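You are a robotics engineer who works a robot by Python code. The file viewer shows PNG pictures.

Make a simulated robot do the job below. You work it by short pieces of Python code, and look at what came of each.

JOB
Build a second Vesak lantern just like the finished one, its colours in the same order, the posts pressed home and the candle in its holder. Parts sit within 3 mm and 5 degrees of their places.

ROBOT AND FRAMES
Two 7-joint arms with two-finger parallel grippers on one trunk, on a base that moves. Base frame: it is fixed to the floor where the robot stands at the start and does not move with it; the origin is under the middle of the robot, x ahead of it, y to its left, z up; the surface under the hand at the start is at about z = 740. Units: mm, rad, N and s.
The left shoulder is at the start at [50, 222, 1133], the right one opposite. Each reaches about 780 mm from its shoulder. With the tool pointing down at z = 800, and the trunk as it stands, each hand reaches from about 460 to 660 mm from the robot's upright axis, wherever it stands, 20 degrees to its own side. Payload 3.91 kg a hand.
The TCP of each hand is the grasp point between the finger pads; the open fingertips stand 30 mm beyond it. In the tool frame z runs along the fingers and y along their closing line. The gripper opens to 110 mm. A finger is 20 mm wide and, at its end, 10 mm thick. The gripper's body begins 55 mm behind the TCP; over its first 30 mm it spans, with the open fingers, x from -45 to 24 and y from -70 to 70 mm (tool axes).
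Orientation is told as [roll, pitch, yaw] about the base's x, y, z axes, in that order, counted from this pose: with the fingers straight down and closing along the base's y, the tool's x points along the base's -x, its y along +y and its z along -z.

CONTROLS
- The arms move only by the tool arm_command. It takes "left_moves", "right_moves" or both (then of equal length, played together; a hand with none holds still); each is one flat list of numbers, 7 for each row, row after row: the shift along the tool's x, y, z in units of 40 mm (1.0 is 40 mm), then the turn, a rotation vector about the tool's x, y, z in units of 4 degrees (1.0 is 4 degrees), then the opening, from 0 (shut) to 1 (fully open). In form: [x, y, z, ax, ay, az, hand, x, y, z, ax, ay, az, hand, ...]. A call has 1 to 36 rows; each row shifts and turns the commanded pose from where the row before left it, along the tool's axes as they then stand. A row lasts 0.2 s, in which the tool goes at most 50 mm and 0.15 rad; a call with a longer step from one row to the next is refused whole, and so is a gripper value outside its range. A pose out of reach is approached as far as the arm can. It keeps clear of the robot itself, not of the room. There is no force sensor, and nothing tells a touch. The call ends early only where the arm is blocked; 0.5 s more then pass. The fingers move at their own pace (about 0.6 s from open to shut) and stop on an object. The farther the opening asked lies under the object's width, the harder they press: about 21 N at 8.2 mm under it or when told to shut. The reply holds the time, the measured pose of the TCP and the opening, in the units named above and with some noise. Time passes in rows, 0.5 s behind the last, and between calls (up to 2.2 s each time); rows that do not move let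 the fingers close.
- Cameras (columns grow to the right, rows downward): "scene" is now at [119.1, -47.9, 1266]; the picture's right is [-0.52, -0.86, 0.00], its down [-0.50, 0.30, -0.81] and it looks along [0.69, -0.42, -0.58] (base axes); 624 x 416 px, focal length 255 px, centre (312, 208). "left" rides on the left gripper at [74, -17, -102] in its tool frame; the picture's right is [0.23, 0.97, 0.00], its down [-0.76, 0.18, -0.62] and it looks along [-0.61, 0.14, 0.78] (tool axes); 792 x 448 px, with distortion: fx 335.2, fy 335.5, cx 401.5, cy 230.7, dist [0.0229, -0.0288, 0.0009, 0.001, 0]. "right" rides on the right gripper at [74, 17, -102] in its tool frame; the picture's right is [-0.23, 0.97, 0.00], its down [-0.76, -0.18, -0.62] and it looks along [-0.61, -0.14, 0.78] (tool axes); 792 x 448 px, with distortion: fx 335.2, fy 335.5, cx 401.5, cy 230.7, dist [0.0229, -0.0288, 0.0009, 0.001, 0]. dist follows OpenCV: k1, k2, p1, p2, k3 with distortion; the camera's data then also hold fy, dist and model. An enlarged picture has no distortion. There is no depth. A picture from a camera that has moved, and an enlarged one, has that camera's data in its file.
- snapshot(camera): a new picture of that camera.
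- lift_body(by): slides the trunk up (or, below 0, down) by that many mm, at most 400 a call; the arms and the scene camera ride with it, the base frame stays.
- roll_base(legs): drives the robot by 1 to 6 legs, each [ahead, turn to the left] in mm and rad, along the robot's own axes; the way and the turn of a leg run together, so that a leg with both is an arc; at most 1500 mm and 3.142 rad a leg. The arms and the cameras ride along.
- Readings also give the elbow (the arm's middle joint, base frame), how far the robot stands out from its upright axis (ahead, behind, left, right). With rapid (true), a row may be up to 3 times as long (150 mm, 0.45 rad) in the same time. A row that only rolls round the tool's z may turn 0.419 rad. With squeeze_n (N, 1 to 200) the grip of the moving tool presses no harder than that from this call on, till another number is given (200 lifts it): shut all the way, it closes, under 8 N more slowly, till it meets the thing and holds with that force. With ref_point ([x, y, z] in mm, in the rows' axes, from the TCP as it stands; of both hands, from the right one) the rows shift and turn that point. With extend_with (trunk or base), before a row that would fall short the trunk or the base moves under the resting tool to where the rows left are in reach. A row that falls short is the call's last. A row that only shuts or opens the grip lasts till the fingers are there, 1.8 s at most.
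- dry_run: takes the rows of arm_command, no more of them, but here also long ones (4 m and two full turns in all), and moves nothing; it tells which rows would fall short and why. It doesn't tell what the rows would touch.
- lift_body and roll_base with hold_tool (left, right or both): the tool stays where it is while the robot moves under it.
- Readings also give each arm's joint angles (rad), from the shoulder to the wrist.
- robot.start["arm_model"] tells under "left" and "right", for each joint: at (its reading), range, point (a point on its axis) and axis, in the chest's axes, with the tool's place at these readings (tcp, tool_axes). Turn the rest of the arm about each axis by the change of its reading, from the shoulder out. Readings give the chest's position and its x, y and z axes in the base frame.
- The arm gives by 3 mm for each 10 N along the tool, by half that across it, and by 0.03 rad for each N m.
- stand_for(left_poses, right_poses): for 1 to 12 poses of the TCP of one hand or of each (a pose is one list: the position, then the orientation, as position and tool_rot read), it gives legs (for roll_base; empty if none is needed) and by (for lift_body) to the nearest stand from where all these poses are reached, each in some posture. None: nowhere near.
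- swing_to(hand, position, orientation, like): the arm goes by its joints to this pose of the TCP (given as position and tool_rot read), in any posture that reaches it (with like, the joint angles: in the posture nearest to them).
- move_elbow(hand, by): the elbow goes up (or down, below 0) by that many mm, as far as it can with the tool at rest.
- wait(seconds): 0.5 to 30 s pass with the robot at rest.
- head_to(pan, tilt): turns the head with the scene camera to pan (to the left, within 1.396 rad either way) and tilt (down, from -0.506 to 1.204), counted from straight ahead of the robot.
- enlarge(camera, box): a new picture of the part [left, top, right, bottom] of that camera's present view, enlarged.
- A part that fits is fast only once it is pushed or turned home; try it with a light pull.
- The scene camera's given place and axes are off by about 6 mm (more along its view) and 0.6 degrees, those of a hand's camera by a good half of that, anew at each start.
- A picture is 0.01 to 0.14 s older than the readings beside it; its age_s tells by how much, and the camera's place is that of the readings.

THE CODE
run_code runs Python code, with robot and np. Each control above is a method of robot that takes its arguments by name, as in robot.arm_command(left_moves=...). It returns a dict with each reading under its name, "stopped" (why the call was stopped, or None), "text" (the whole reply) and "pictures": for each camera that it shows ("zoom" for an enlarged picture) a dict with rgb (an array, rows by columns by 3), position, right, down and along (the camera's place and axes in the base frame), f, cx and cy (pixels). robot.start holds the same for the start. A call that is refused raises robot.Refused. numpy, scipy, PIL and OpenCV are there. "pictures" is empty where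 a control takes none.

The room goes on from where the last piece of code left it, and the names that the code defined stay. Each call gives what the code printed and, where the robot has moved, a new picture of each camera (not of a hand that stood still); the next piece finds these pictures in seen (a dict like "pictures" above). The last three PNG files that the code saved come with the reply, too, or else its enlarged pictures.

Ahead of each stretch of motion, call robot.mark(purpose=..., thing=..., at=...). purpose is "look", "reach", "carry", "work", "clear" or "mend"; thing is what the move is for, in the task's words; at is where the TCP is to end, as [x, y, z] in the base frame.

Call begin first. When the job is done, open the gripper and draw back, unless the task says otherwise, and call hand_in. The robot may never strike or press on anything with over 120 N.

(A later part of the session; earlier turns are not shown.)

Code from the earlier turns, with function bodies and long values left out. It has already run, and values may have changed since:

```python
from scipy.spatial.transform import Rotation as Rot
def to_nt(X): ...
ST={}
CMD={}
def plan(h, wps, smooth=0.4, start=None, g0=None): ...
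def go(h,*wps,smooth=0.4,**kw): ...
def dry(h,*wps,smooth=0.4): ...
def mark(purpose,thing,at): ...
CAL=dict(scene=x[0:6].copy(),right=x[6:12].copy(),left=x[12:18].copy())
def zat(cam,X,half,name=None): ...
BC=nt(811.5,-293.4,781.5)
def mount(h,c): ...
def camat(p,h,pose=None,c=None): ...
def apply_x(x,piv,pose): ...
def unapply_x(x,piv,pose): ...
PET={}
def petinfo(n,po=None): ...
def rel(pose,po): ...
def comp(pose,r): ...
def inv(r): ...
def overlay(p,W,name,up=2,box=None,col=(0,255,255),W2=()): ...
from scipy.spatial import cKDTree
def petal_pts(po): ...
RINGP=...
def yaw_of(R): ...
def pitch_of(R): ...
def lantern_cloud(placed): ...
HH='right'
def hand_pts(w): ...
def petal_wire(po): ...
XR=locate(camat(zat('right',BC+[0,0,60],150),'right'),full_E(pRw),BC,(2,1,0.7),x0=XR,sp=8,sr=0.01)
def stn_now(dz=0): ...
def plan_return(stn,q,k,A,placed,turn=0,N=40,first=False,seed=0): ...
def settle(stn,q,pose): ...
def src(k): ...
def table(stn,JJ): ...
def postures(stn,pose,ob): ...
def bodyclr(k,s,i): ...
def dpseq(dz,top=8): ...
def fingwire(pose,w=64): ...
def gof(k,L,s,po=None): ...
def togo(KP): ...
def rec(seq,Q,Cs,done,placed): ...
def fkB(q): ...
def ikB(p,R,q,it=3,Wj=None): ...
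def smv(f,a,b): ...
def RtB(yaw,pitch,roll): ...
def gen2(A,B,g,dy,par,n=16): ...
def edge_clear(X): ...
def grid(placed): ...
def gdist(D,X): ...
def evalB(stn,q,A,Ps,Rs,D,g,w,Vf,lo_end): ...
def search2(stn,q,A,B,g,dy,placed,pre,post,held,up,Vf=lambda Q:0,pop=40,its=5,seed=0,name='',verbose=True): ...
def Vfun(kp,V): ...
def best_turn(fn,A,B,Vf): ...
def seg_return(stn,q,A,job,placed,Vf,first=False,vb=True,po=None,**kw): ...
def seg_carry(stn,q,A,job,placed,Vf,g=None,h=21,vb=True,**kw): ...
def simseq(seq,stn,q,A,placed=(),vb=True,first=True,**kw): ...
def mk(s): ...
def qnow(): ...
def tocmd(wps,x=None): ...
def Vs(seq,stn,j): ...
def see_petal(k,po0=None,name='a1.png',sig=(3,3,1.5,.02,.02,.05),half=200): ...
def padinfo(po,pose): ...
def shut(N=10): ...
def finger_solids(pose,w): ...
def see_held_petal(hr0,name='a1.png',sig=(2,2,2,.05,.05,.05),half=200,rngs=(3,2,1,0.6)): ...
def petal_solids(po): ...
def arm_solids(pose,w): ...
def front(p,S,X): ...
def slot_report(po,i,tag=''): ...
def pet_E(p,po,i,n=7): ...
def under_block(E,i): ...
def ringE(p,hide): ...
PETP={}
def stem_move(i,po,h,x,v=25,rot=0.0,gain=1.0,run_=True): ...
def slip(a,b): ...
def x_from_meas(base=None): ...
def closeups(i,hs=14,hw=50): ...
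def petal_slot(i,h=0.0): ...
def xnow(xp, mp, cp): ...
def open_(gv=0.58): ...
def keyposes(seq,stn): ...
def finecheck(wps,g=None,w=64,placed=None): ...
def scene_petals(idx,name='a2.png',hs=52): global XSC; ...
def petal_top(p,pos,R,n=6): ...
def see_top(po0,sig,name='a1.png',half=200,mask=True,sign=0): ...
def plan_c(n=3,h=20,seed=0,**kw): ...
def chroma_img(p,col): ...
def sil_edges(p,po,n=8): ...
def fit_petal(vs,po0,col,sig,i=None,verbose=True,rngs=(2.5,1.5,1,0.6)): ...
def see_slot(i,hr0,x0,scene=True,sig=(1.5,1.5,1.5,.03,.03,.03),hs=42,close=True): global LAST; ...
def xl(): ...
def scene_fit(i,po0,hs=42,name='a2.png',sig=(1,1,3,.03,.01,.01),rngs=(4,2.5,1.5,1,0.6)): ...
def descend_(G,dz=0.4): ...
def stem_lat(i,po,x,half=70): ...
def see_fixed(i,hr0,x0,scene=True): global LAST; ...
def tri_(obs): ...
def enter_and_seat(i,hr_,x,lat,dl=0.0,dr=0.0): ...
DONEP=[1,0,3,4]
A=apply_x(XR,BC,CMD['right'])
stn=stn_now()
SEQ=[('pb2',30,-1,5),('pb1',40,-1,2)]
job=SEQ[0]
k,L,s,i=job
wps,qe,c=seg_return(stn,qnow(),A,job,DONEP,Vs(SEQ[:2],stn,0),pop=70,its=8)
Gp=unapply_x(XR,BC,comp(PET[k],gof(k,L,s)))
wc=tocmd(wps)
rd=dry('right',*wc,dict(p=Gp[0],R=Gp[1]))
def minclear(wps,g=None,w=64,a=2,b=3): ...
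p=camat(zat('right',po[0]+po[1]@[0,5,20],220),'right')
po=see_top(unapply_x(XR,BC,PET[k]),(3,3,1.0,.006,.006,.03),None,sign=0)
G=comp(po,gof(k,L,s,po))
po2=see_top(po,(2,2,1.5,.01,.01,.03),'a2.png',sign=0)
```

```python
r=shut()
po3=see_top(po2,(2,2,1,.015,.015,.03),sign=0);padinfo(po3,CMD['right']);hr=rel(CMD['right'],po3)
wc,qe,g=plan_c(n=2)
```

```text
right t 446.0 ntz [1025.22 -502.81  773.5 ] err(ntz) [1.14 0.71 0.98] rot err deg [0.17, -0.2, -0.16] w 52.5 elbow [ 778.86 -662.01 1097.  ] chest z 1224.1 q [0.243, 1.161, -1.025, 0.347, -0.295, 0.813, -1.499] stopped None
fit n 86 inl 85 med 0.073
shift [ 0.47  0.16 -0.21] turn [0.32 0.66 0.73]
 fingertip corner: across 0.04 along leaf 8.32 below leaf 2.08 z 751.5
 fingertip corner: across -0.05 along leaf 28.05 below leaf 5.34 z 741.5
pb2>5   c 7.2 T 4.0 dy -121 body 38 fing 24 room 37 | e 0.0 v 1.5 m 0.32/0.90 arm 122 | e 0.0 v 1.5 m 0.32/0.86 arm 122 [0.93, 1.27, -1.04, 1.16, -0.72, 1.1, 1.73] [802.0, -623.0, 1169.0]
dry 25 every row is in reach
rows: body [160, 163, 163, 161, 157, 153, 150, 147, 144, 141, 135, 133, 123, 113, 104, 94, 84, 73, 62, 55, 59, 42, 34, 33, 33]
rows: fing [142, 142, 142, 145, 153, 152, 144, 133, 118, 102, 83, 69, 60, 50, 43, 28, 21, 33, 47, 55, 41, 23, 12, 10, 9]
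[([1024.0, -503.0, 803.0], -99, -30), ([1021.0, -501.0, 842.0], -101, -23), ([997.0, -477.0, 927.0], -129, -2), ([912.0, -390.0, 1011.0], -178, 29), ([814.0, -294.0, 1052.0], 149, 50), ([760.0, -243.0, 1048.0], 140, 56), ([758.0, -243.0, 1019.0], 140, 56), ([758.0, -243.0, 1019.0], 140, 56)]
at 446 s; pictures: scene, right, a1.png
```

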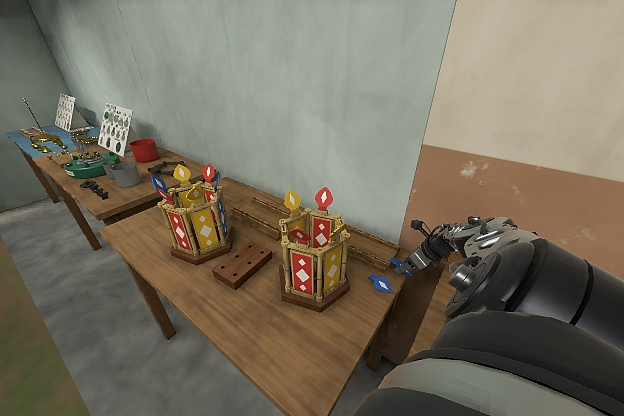

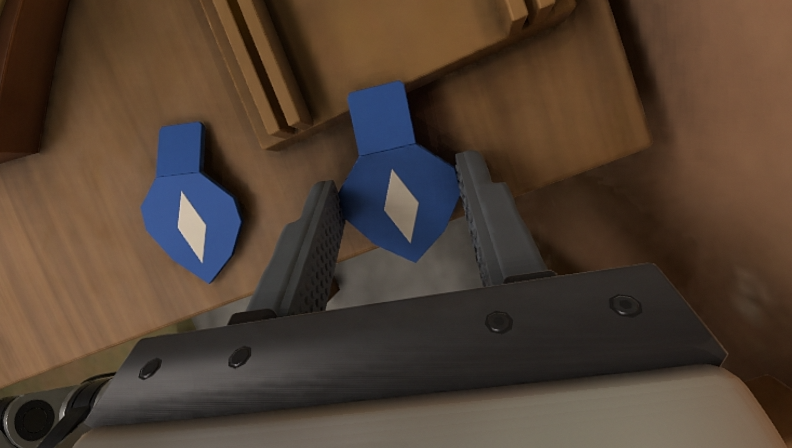

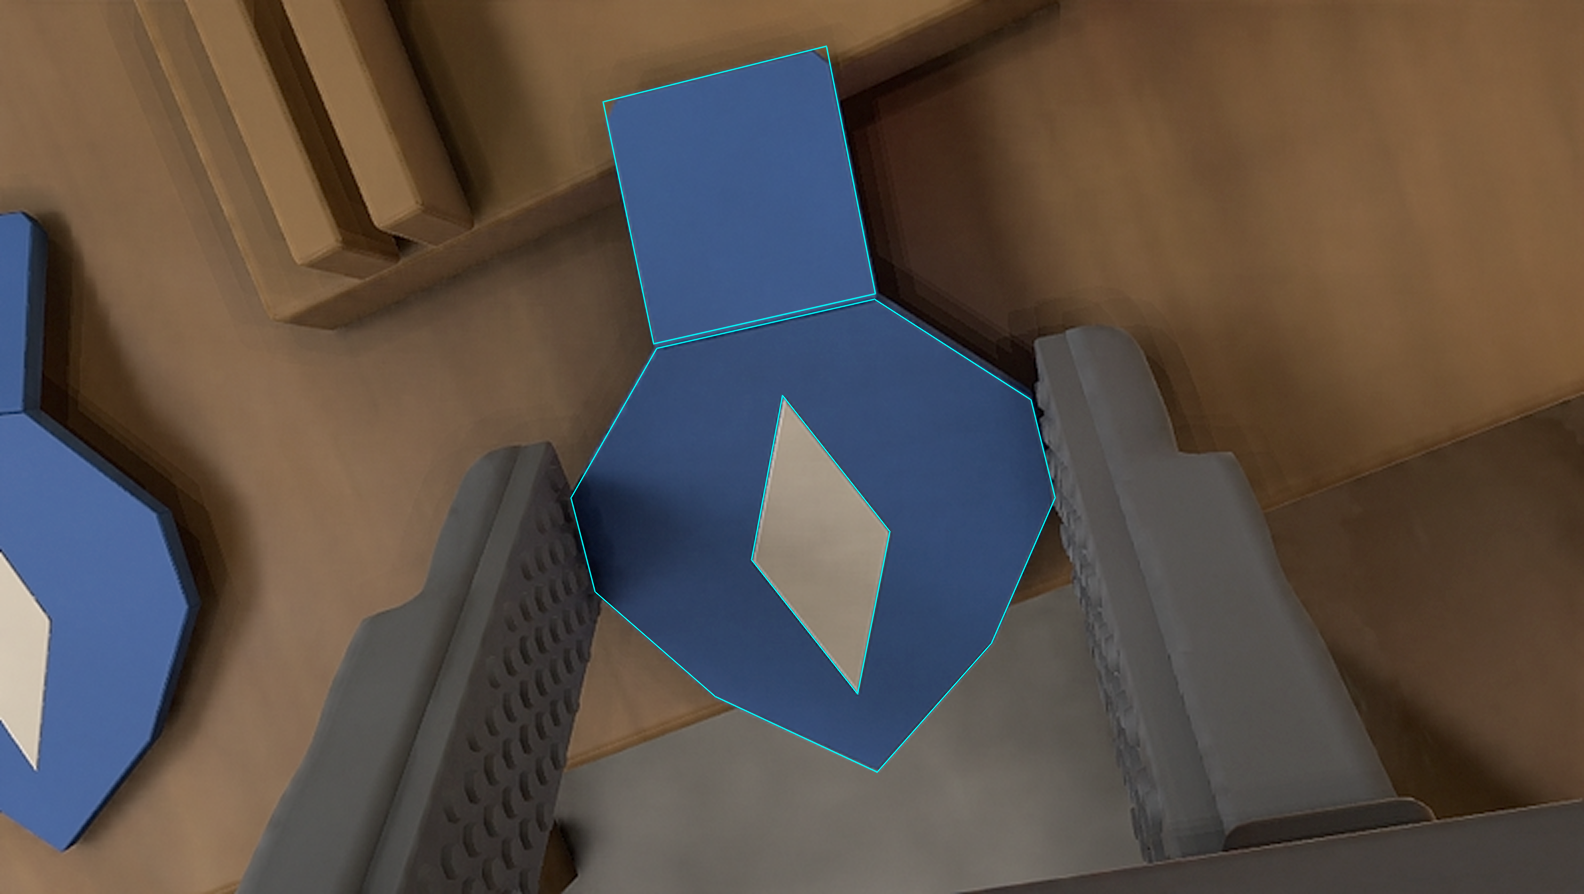

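```python
HPs,FPs=hand_pts(54);t_,A_=mount('right',CAL['right'])
HPb=np.vstack([HPs,np.linspace([35,8,-125],t_+A_@[0,0,-14],10)+[8,0,0],np.linspace([35,8,-150],t_+A_@[0,0,-30],10)+[10,0,-8]])
real=cKDTree(np.vstack([RINGP]+[petal_pts(PETP[j]) for j in DONEP]))
for h_ in (20,10,0):
    B=comp(petal_slot(i,h_),g);X=HPb@B[1].T+B[0];d,j=real.query(X);m=d.argmin();print(h_,d[m].round(1),HPb[m],to_nt(X[m]),to_nt(real.data[j[m]]),'lowest',X[:,2].min().round(1),HPb[X[:,2].argmin()])
def fine(wc,g=None,w=54):
    pl=plan(HH,wc,0.4);PR=[apply_x(XR,BC,CMD['right'])]+[apply_x(XR,BC,(P,R)) for P,R,_ in pl];FP_=hand_pts(w)[1];S_=np.vstack([FP_,petal_pts(inv(g))]) if g is not None else FP_
    real=cKDTree(np.vstack([RINGP]+[petal_pts(PETP[j]) for j in DONEP]));o1=[];o2=[]
    for a,b in zip(PR,PR[1:]):
        rv=Rot.from_matrix(a[1].T@b[1]).as_rotvec();c1=[];c2=[]
        for f in (.25,.5,.75,1):
            P=a[0]+(b[0]-a[0])*f;R=a[1]@Rot.from_rotvec(rv*f).as_matrix();c1.append(real.query(HPb@R.T+P)[0].min());c2.append(real.query(S_@R.T+P)[0].min())
        o1.append(int(min(c1)));o2.append(int(min(c2)))
    print('fine body',o1);print('fine fing',o2);return o1,o2
_=fine(wc,g)
```

```text
20 34.9 [  91.42   38.29 -103.26] [ 842.52 -366.35 1001.23] [ 819.54 -389.75  989.27] lowest 994.8 [ 105.62   12.91 -113.6 ]
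10 30.6 [ 105.62   12.91 -113.6 ] [ 871.43 -357.57  984.84] [ 864.98 -362.41  955.33] lowest 984.8 [ 105.62   12.91 -113.6 ]
0 20.9 [ 104.03   19.72 -113.56] [ 866.37 -362.19  976.23] [ 864.98 -362.41  955.33] lowest 974.8 [ 105.62   12.91 -113.6 ]
fine body [191, 187, 181, 171, 165, 162, 159, 155, 148, 141, 135, 132, 123, 113, 103, 93, 84, 73, 63, 57, 56, 44, 36, 35, 34]
fine fing [214, 210, 202, 192, 181, 171, 160, 148, 131, 113, 96, 77, 61, 50, 46, 28, 20, 23, 39, 55, 41, 23, 12, 10, 9]
at 446 s; pictures: none, as the robot has not moved
```

```python
for w in wc[1:-2]: w['v']=160;w['w']=0.6
o1,o2=fine(wc,g);assert min(o2[2:-4])>=18
mark('carry','blue petal',unapply_x(XR,BC,comp(petal_slot(i,0),g))[0])
r=go('right',*wc);print('predicted',qe.round(2))
x,hr2,po=see_slot(i,hr,x_from_meas());slip(hr,hr2);lat=stem_lat(i,po,x)
```

```text
fine body [191, 187, 181, 172, 166, 163, 161, 158, 154, 147, 141, 136, 133, 127, 118, 110, 101, 93, 85, 75, 66, 59, 57, 57, 43, 36, 35, 34]
fine fing [214, 210, 202, 193, 184, 175, 166, 157, 145, 130, 114, 99, 82, 67, 56, 48, 43, 27, 20, 22, 33, 48, 53, 37, 22, 12, 10, 9]
right t 451.8 ntz [ 757.3  -243.86 1021.6 ] err(ntz) [-0.56 -0.62  2.28] rot err deg [0.17, 0.1, 0.07] w 52.5 elbow [ 796.58 -618.19 1166.1 ] chest z 1224.1 q [0.888, 1.269, -0.97, 1.164, -0.745, 1.11, 1.744] stopped None
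predicted [ 0.93  1.27 -1.04  1.16 -0.72  1.1   1.73]
locate n 147 inl 143 med 0.067 shift [-0.04, 0.04, -0.03] rot [-0.05, -0.02, 0.03]
fit n 129 inl 129 med 0.073
hand  stem end: along slot 0.40 outward 1.16 h 21.02 | lean out 0.2 sideways -0.1 twist -0.4
locate n 158 inl 147 med 0.116 shift [-0.12, -0.17, 0.21] rot [0.01, 0.03, -0.06]
fit n 179 inl 168 med 0.078
both  stem end: along slot 0.40 outward 0.72 h 21.20 | lean out 0.8 sideways -0.4 twist -1.1
offset of this pose [ 4.12 -4.57  1.01]
slip in grip (tool) [ 0.02  0.21 -0.24] [1.22 0.82 0.41]
edge offsets (colour, any) [[0.03, nan], [0.07, nan]] -> along slot [nan nan]
at 452 s; pictures: scene, right, a2.png, a1.png
```

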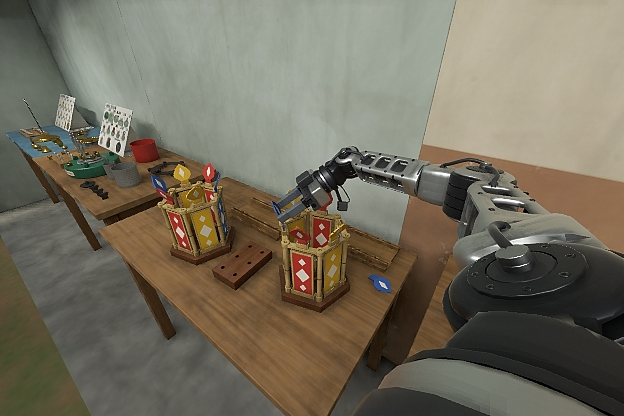

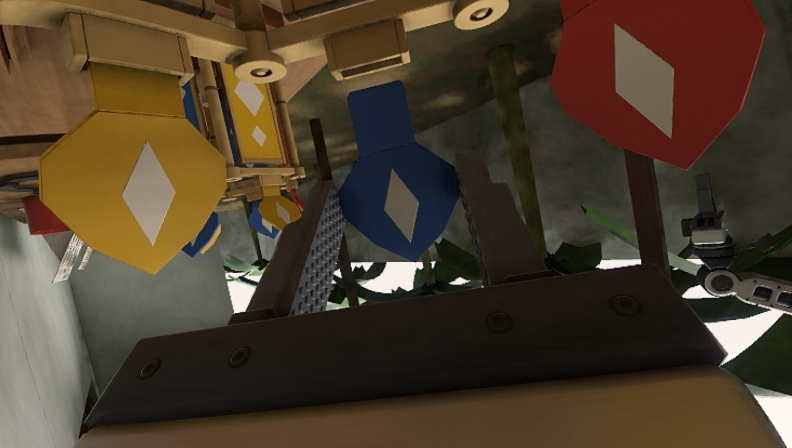

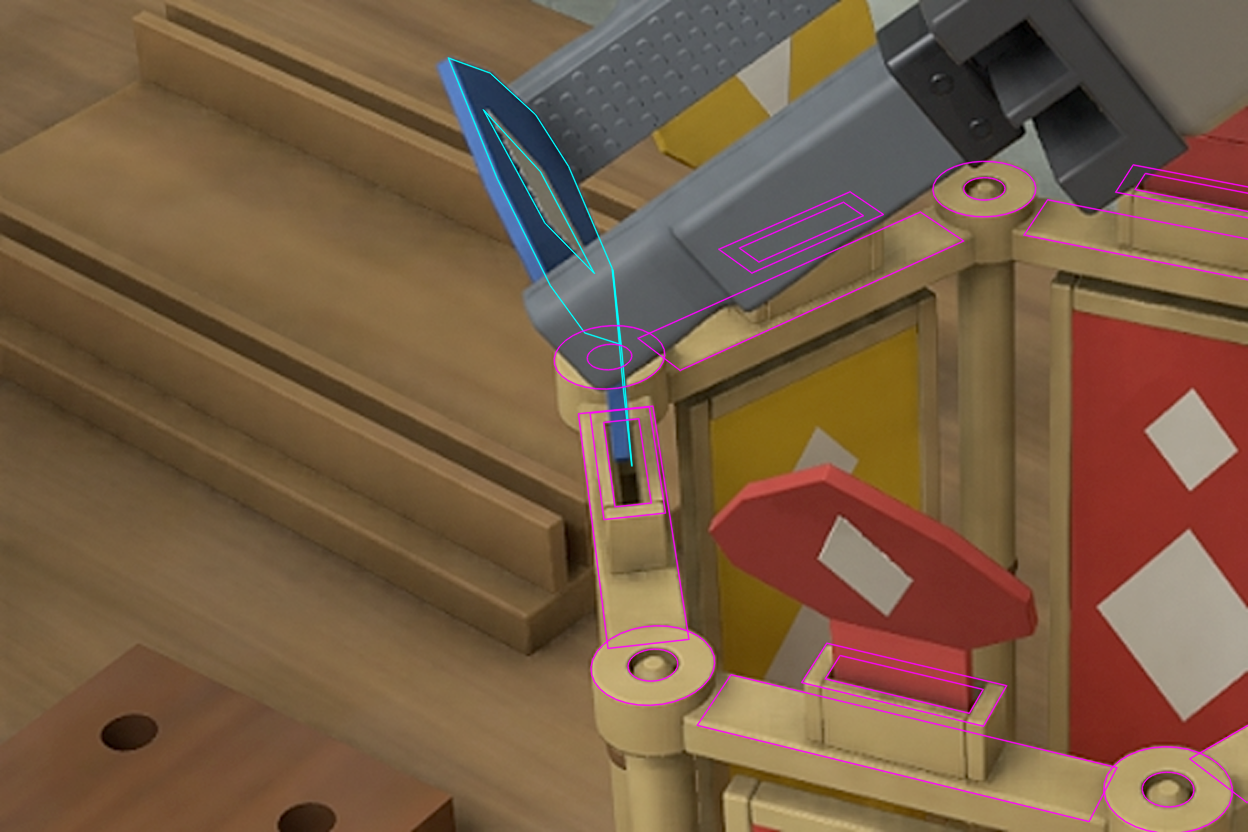

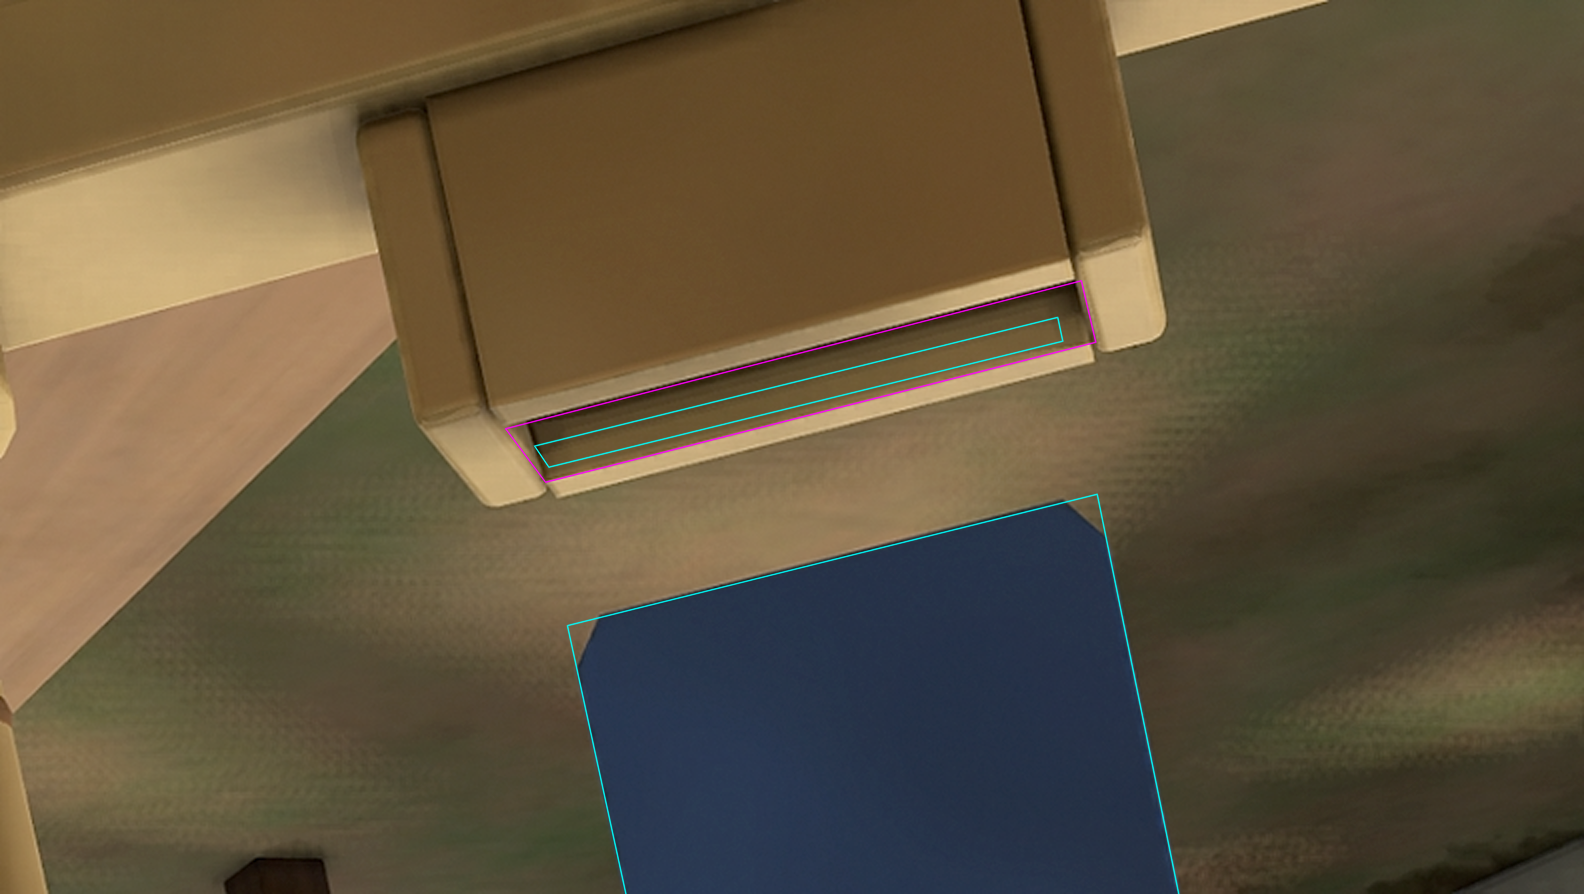

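```python
w1=stem_move(i,po,19,x,v=12,run_=False);w2=stem_move(i,po,15.0,x,v=10,run_=False)
r=go('right',w1,w2,dict(T=0.2))
x,po,lat=see_fixed(i,hr2,x,True)
```

```text
right t 453.1 ntz [ 758.1  -244.37 1013.4 ] err(ntz) [-0.04 -0.34  0.28] rot err deg [0.17, 0.1, 0.18] w 52.5 elbow [ 797.77 -618.84 1163.9 ] chest z 1224.1 q [0.874, 1.265, -0.972, 1.157, -0.737, 1.107, 1.726] stopped None
locate n 133 inl 121 med 0.072 shift [-0.02, 0.02, -0.0] rot [-0.05, -0.05, 0.01]
fixed stem end: along slot 0.23 outward -0.33 h 14.60 | lean out 0.9 sideways -0.4 twist -1.1
edge offsets (colour, any) [[-0.0, 0.05], [0.04, 0.05]] -> along slot [0.25 0.23]
at 453 s; pictures: scene, right, a1.png, a2.png
```

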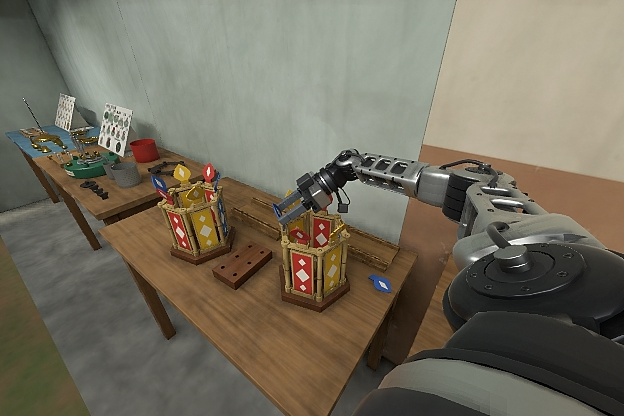

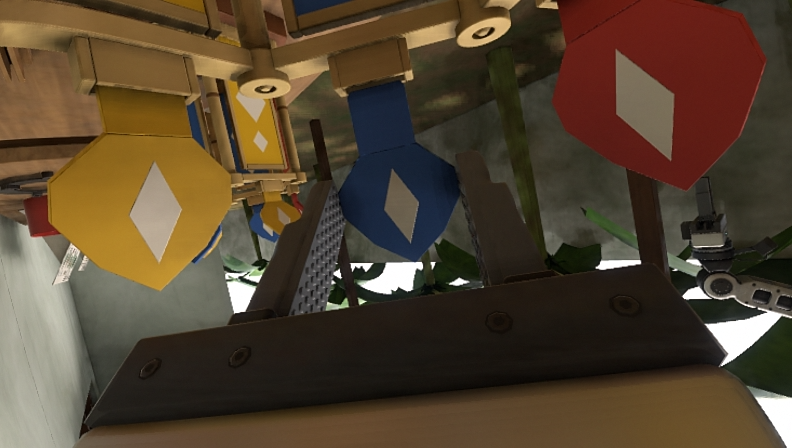

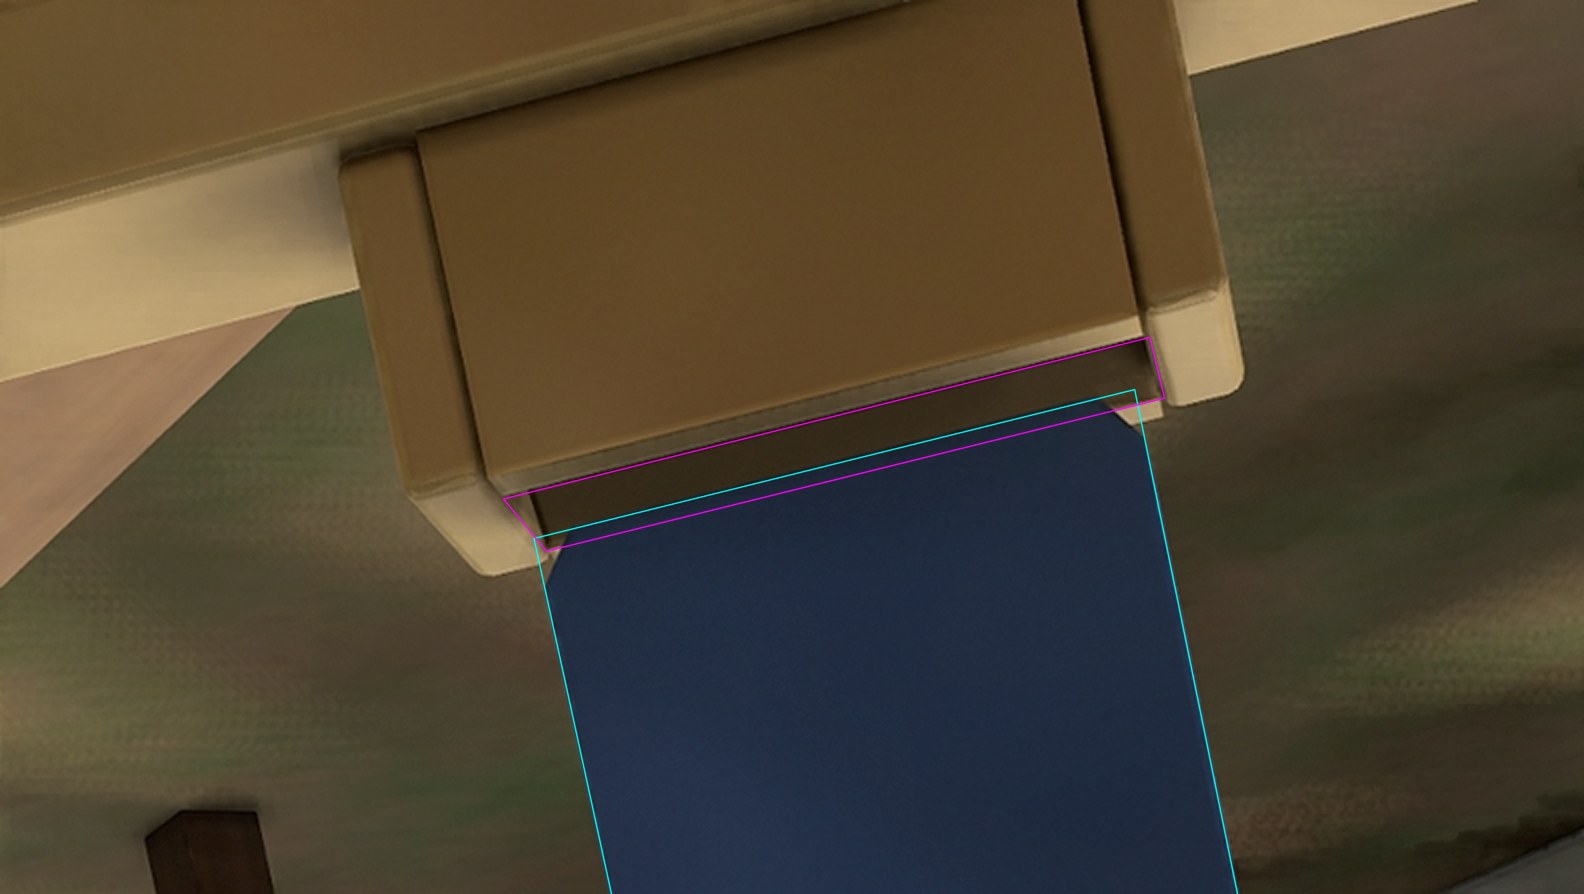

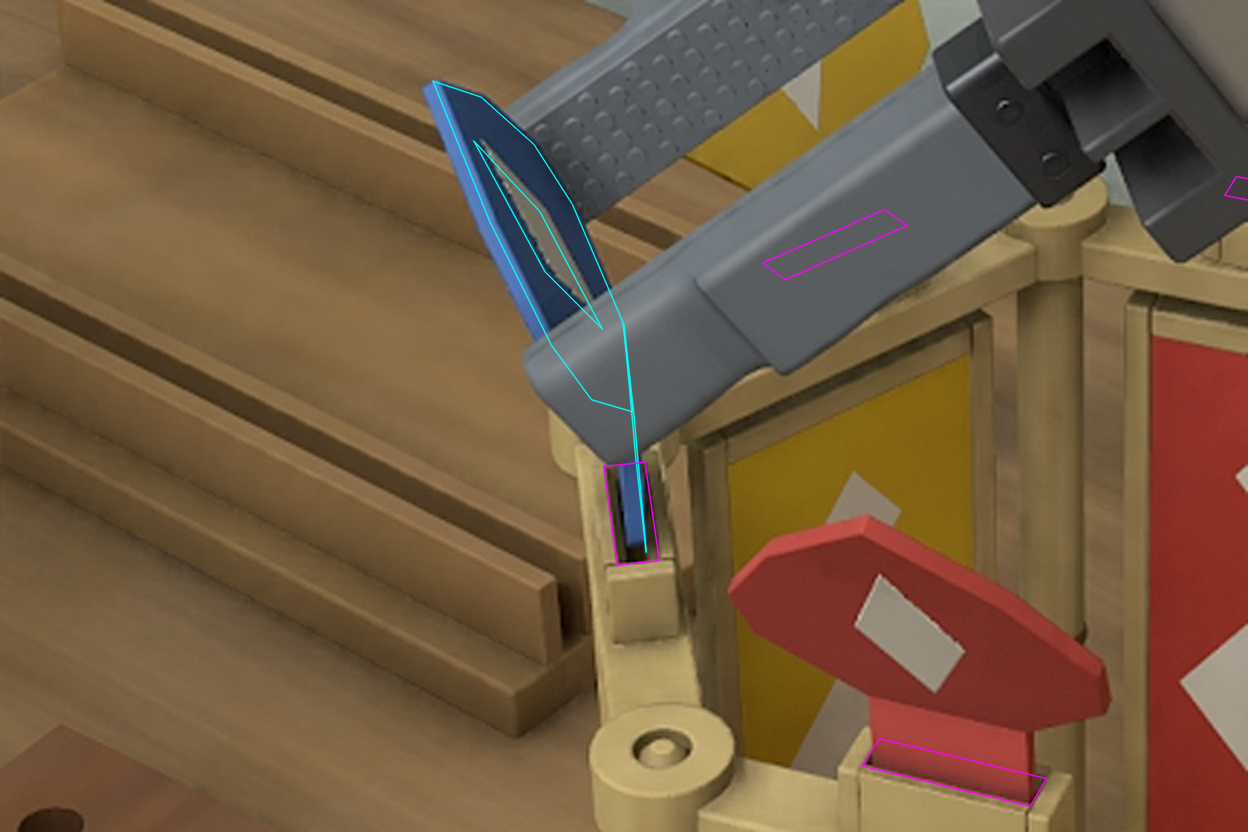

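```python
x,po,ok=enter_and_seat(i,hr2,x,lat,-0.05,0.1)
```

```text
right t 454.0 ntz [ 757.91 -244.46 1012.1 ] err(ntz) [-0.11 -0.46  2.48] rot err deg [0.28, 0.08, -0.02] w 52.5 elbow [ 796.74 -619.22 1163.6 ] chest z 1224.1 q [0.867, 1.262, -0.972, 1.154, -0.735, 1.103, 1.719] stopped None
locate n 124 inl 115 med 0.055 shift [-0.01, 0.01, -0.0] rot [-0.03, -0.03, 0.01]
fixed stem end: along slot 0.15 outward -0.29 h 11.45 | lean out 1.0 sideways -0.4 twist -1.1
edge offsets (colour, any) [[-0.0, 0.06], [0.04, 0.05]] -> along slot [0.18 0.16]
 stem end: along slot 0.15 outward -0.29 h 11.45 | lean out 1.0 sideways -0.4 twist -1.1
right t 455.5 ntz [ 757.61 -244.27 1000.4 ] err(ntz) [-0.3  -0.27  1.83] rot err deg [0.28, 0.08, -0.02] w 52.5 elbow [ 792.57 -615.76 1159.4 ] chest z 1224.1 q [0.85, 1.248, -0.974, 1.133, -0.724, 1.096, 1.691] stopped None
locate n 130 inl 122 med 0.064 shift [0.01, -0.01, 0.0] rot [-0.0, 0.0, 0.01]
fixed stem end: along slot 0.54 outward -0.39 h 0.65 | lean out 1.0 sideways -0.4 twist -1.0
edge offsets (colour, any) [[-0.01, 0.07], [-0.03, 0.07]] -> along slot [0.58 0.59]
at 456 s; pictures: scene, right, a1.png, a2.png
```

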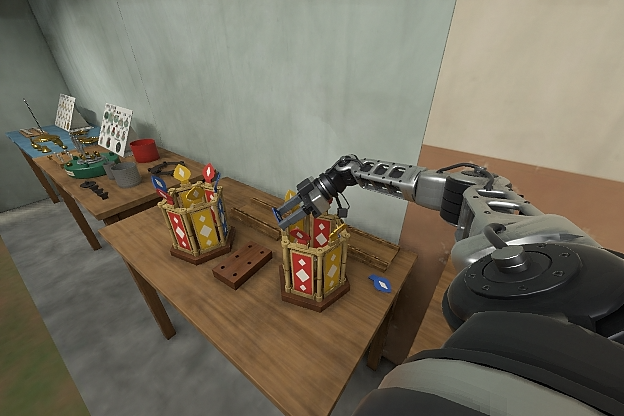

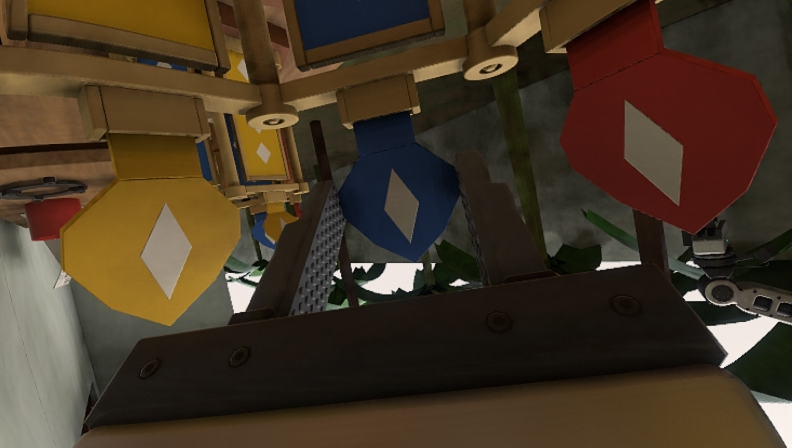

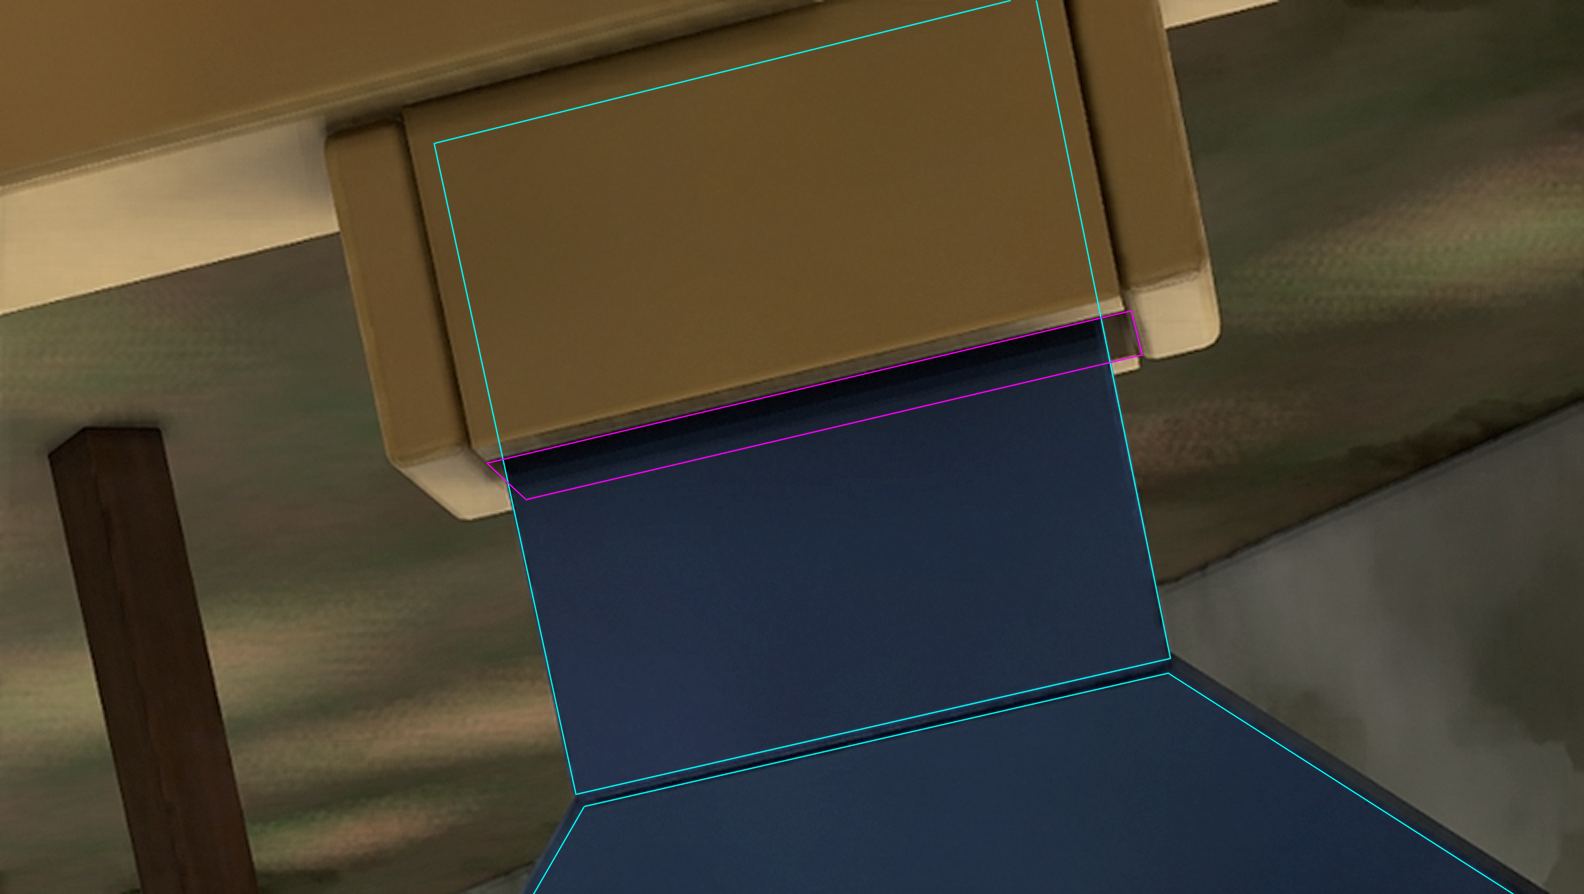

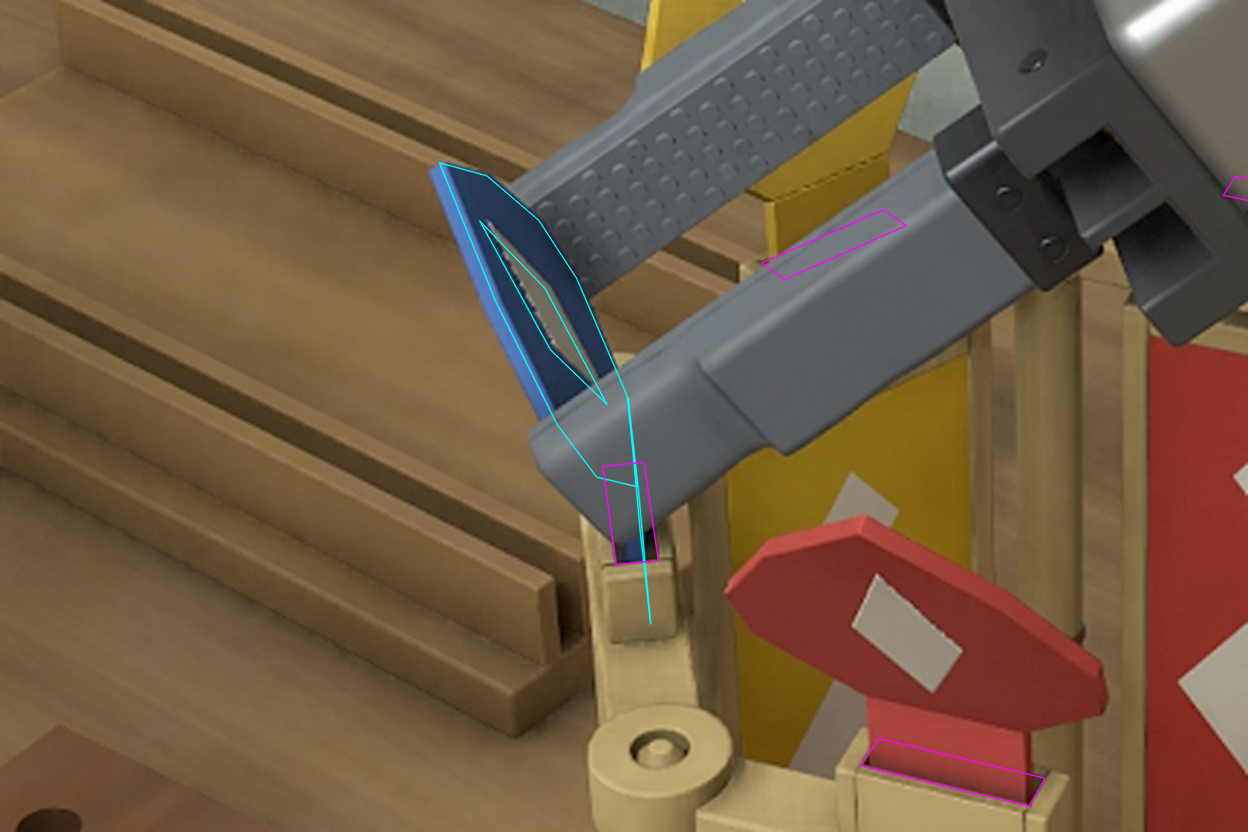

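```python
mark('clear','blue petal',CMD['right'][0]-CMD['right'][1][:,2]*26+[0,0,14])
r=open_()
x,hr5,po=see_slot(i,hr2,x,sig=(.5,.5,1,.05,.05,.05));PETP[5]=po;DONEP=[1,0,3,4,5];SEQ=SEQ[1:];job=SEQ[0];k,L,s,i=job
stn=stn_now();A=apply_x(XR,BC,CMD['right']);cands=[]
for seed in (0,1,2):
    w1,q1,c1=seg_return(stn,qnow(),A,job,DONEP,Vs(SEQ,stn,0),pop=60,its=7,seed=seed)
    Ag=comp(PET[k],gof(k,L,s));q1g=settle(stn,q1,Ag)
    w2,q2,c2=seg_carry(stn,q1g,Ag,job,DONEP,Vs(SEQ,stn,1),pop=60,its=7,seed=seed)
    print('   seated',settle(stn,q2,comp(petal_slot(i,0),gof(k,L,s))).round(2))
    dry('right',*tocmd(w1+[dict(p=Ag[0],R=Ag[1])]+w2+[dict(p=w2[-1]['p']-[0,0,21],R=w2[-1]['R'])]));fine(tocmd(w1),None,64);cands.append((c1+c2,w1,q1))
```

```text
right t 456.1 ntz [ 760.67 -245.37  999.1 ] err(ntz) [ 2.76 -1.37  0.53] rot err deg [0.15, 0.03, -0.1] w 63.8 elbow [ 792.57 -615.76 1159.4 ] chest z 1224.1 q [0.848, 1.246, -0.974, 1.131, -0.724, 1.096, 1.689] stopped None
locate n 129 inl 122 med 0.054 shift [-0.01, 0.01, -0.01] rot [-0.01, -0.0, 0.01]
fit n 128 inl 120 med 0.07
hand  stem end: along slot 0.45 outward -1.21 h 0.60 | lean out 4.0 sideways 0.2 twist 0.4
locate n 114 inl 102 med 0.123 shift [-0.06, -0.01, 0.09] rot [0.03, 0.04, -0.03]
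fit n 186 inl 171 med 0.078
both  stem end: along slot 0.51 outward -1.17 h 0.64 | lean out 4.2 sideways -0.0 twist -0.2
offset of this pose [ 5.01 -4.35 -0.25]
to pb1  c 6.7 T 4.3 dy  116 body 44 fing 31 room 42 | e 0.0 v 0.9 m 0.30/0.50 arm 137 | e 0.1 v 1.1 m 0.26/0.39 arm 137 [0.88, 1.57, -2.07, 1.39, -1.77, -0.3, 0.38] [815.0, -706.0, 1205.0]
pb1>2   c 7.4 T 3.7 dy   63 body 54 fing 30 room 41 | e 0.1 v 1.4 m 0.16/0.16 arm 135 | e 0.1 v 1.4 m 0.18/0.18 arm 135 [-0.96, 2.4, 0.18, 1.23, -1.19, 1.34, -0.82] [728.0, -514.0, 1335.0]
   seated [-1.02  2.4   0.19  1.22 -1.19  1.3  -0.81]
dry 24 every row is in reach
fine body [21, 26, 36, 50, 62, 73, 81, 87, 91, 94, 94, 93, 86, 76, 62, 53, 41, 34, 37, 51, 59, 66, 82, 100, 113, 121]
fine fing [4, 5, 17, 30, 42, 53, 62, 59, 52, 45, 42, 43, 44, 44, 34, 23, 21, 28, 31, 43, 55, 69, 91, 112, 127, 135]
to pb1  c 7.2 T 4.4 dy  116 body 44 fing 41 room 42 | e 0.0 v 1.1 m 0.18/0.62 arm 137 | e 0.2 v 1.2 m 0.16/0.50 arm 137 [0.76, 1.57, -1.94, 1.39, -1.77, -0.3, 0.38] [815.0, -706.0, 1205.0]
pb1>2   c 7.1 T 3.7 dy   63 body 54 fing 32 room 41 | e 0.1 v 1.1 m 0.18/0.18 arm 135 | e 0.3 v 1.6 m 0.16/0.16 arm 135 [-0.96, 2.39, 0.21, 1.23, -1.21, 1.36, -0.82] [730.0, -516.0, 1333.0]
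   seated [-1.02  2.39  0.21  1.22 -1.21  1.32 -0.8 ]
dry 24 every row is in reach
fine body [21, 26, 36, 50, 75, 88, 95, 105, 118, 129, 137, 143, 135, 124, 111, 94, 80, 71, 69, 70, 72, 75, 84, 99, 113, 121]
fine fing [4, 5, 18, 35, 50, 60, 64, 50, 47, 48, 56, 63, 62, 57, 52, 50, 50, 51, 50, 53, 56, 66, 87, 110, 127, 135]
to pb1  c 6.8 T 4.4 dy  116 body 44 fing 28 room 42 | e 0.0 v 1.0 m 0.23/0.70 arm 137 | e 0.1 v 0.8 m 0.22/0.57 arm 137 [0.68, 1.57, -1.86, 1.39, -1.77, -0.3, 0.38] [815.0, -706.0, 1205.0]
pb1>2   c 6.8 T 3.7 dy   63 body 54 fing 24 room 41 | e 0.1 v 1.0 m 0.17/0.17 arm 135 | e 0.3 v 1.3 m 0.18/0.18 arm 135 [-0.96, 2.4, 0.19, 1.23, -1.19, 1.35, -0.82] [728.0, -514.0, 1335.0]
   seated [-1.02  2.4   0.2   1.22 -1.19  1.31 -0.81]
dry 24 every row is in reach
fine body [21, 26, 36, 49, 57, 67, 79, 90, 99, 107, 106, 101, 91, 82, 78, 77, 80, 86, 87, 81, 80, 82, 89, 101, 113, 121]
fine fing [4, 5, 17, 31, 43, 40, 24, 23, 31, 45, 44, 45, 52, 62, 68, 75, 80, 83, 83, 82, 82, 86, 96, 112, 127, 135]
at 456 s; pictures: scene, right, a2.png, a1.png
```

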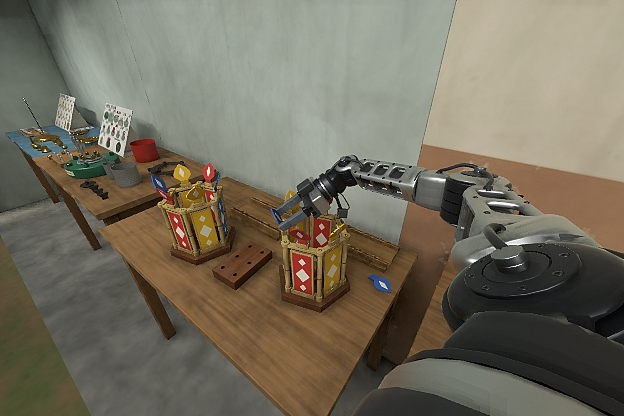

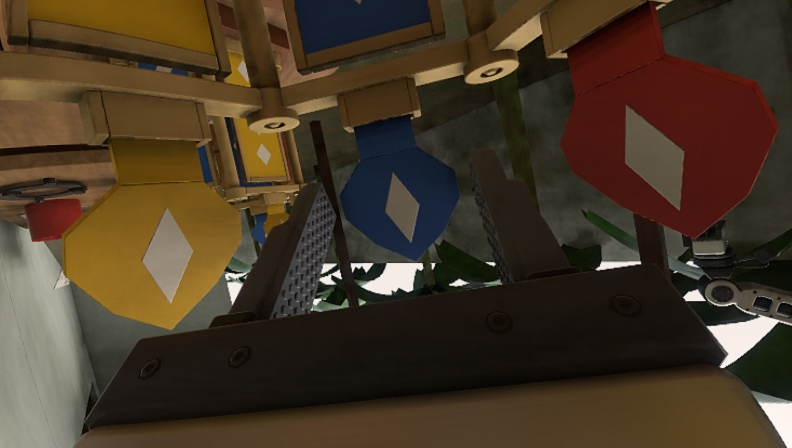

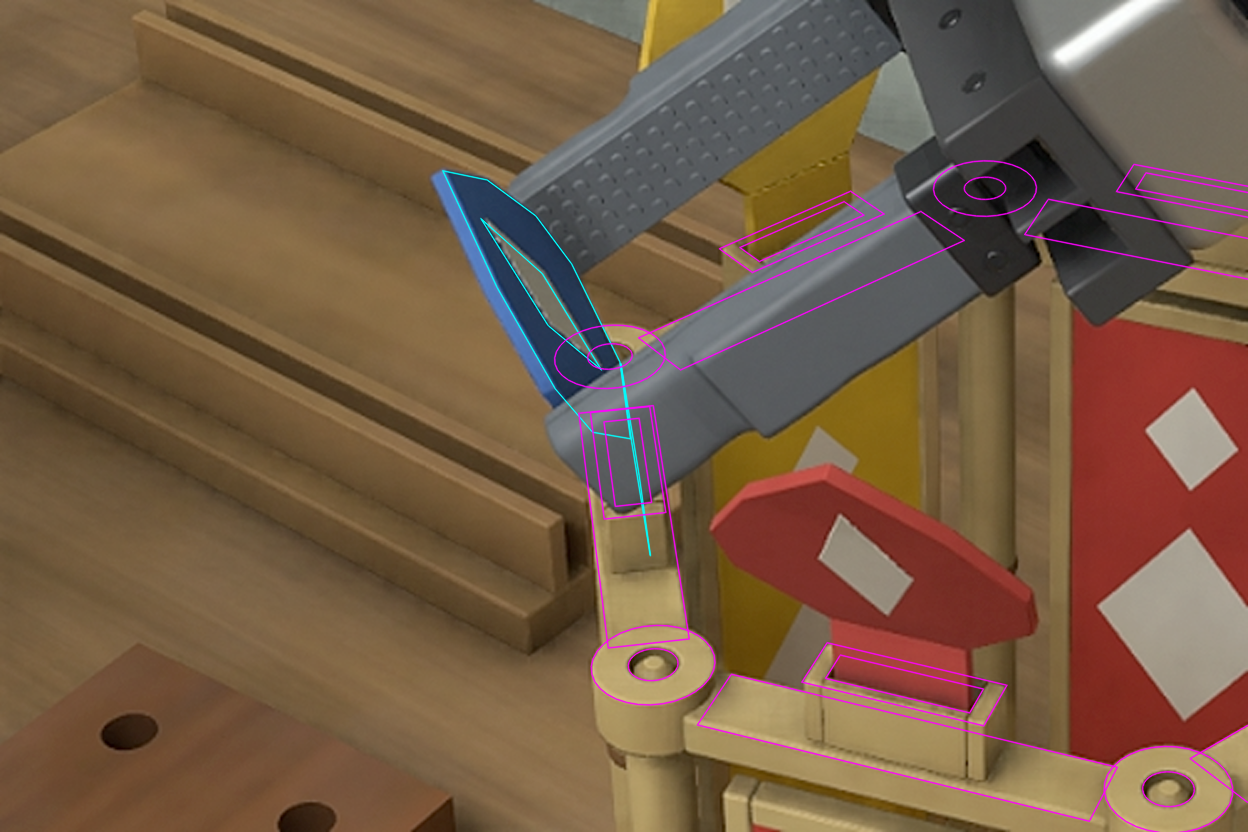

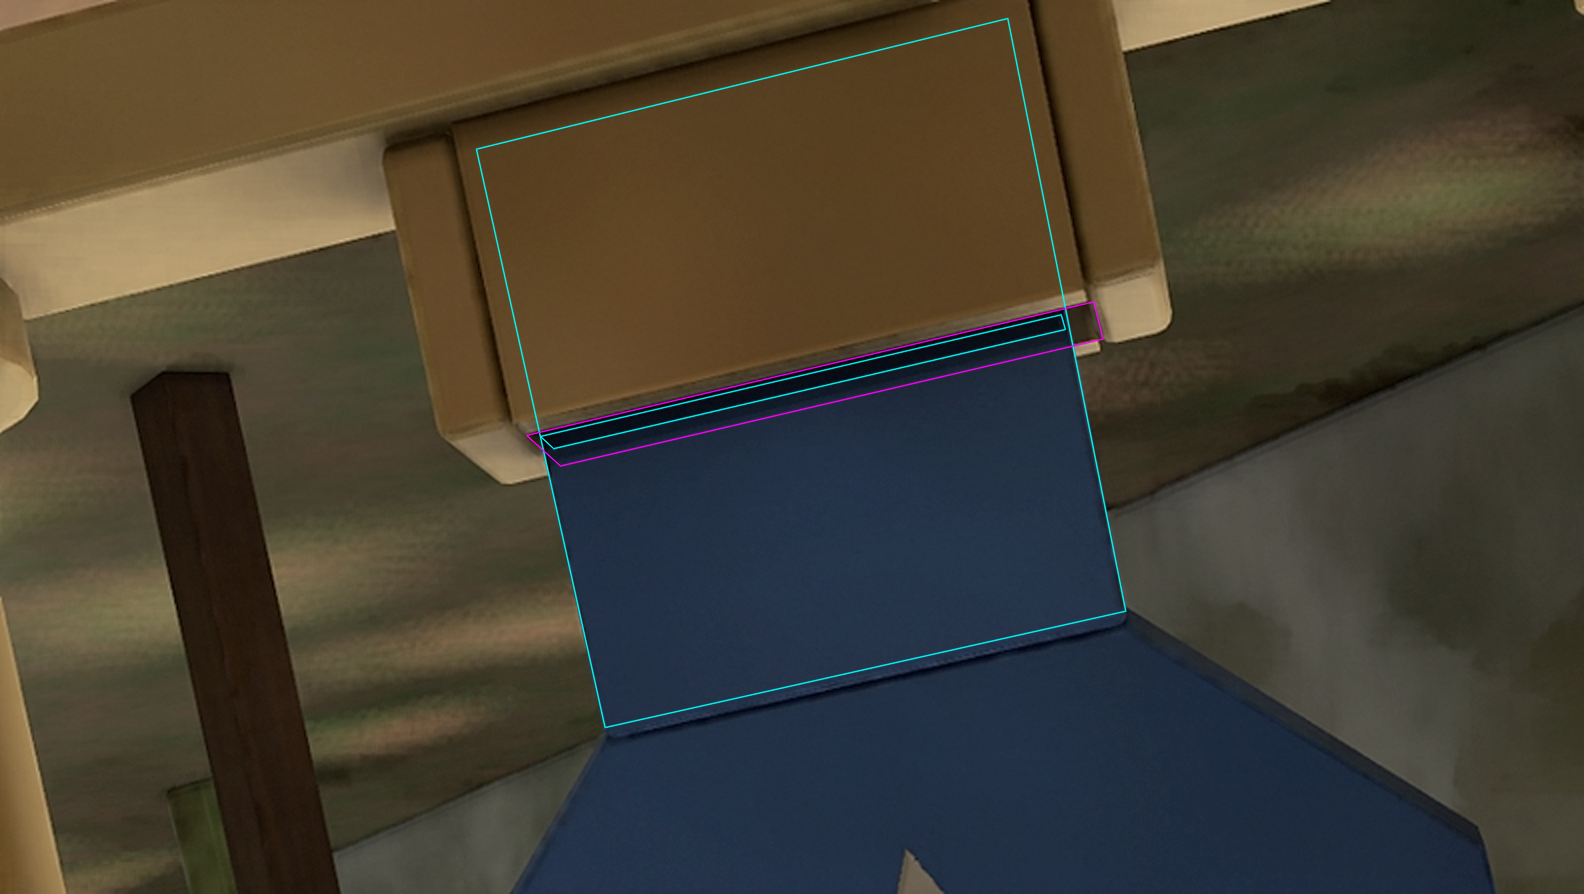

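```python
_,wps,qe=cands[1];wc=tocmd(wps);rd=dry('right',*wc);assert 'every row is in reach' in rd['text']
mark('reach','blue petal',unapply_x(XR,BC,comp(PET[k],gof(k,L,s)))[0])
r=go('right',*wc);print('predicted',qe.round(2))
po=see_top(unapply_x(XR,BC,PET[k]),(3,3,0.5,.005,.005,.05),None,sign=0);petinfo(k,po)
p=camat(zat('right',po[0]+po[1]@[0,5,20],220),'right')
G=comp(po,gof(k,L,s,po));overlay(p,petal_wire(po),'a1.png',2,W2=fingwire(G,ST['right_width']))
print('grasp',to_nt(G[0]),'from hover',to_nt(G[0]-CMD['right'][0]))
pq=scene_petals([0,1,3,4,5],hs=62)
```

```text
dry 26 every row is in reach
right t 461.8 ntz [ 919.23 -480.76  802.9 ] err(ntz) [-0.4   0.99  1.23] rot err deg [-0.04, -0.18, 0.24] w 63.8 elbow [ 810.17 -701.76 1207.  ] chest z 1222.5 q [0.737, 1.58, -1.913, 1.393, -1.775, -0.298, 0.382] stopped None
predicted [ 0.76  1.57 -1.94  1.39 -1.77 -0.3   0.38]
fit n 98 inl 98 med 0.059
shift [-0.61 -0.08  0.57] turn [-0.2   0.15 -0.5 ]
pb1 joint [ 928.46 -445.77  748.55] tip [ 913.37 -501.5   741.39] wide [ 895.63 -463.82  745.36] [ 947.71 -477.91  745.3 ] stem end [ 946.41 -425.36  740.95] [ 923.25 -419.09  740.98] bearing -105 stem pitch 17 roll 0
grasp [ 918.72 -481.85  770.34] from hover [ -0.91  -0.11 -31.33]
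locate n 348 inl 312 med 0.103 shift [-0.04, -0.03, -0.05] rot [-0.05, -0.0, -0.04]
fit n 110 inl 101 med 0.035
slot 0 stem end: along slot 0.23 outward -0.33 h 0.46 | lean out 4.1 sideways 0.0 twist -0.3
fit n 111 inl 110 med 0.063
slot 1 stem end: along slot 0.03 outward -0.35 h 0.89 | lean out 2.6 sideways 0.4 twist 0.4
fit n 109 inl 99 med 0.138
slot 3 stem end: along slot -0.44 outward -0.39 h 0.45 | lean out 3.5 sideways -0.3 twist -0.2
fit n 109 inl 109 med 0.054
slot 4 stem end: along slot -0.02 outward -0.39 h 0.63 | lean out 3.5 sideways 0.0 twist -0.0
fit n 110 inl 107 med 0.087
slot 5 stem end: along slot 0.43 outward -0.87 h 0.65 | lean out 3.9 sideways 0.2 twist -0.6
at 462 s; pictures: scene, right, a1.png, a2.png
```

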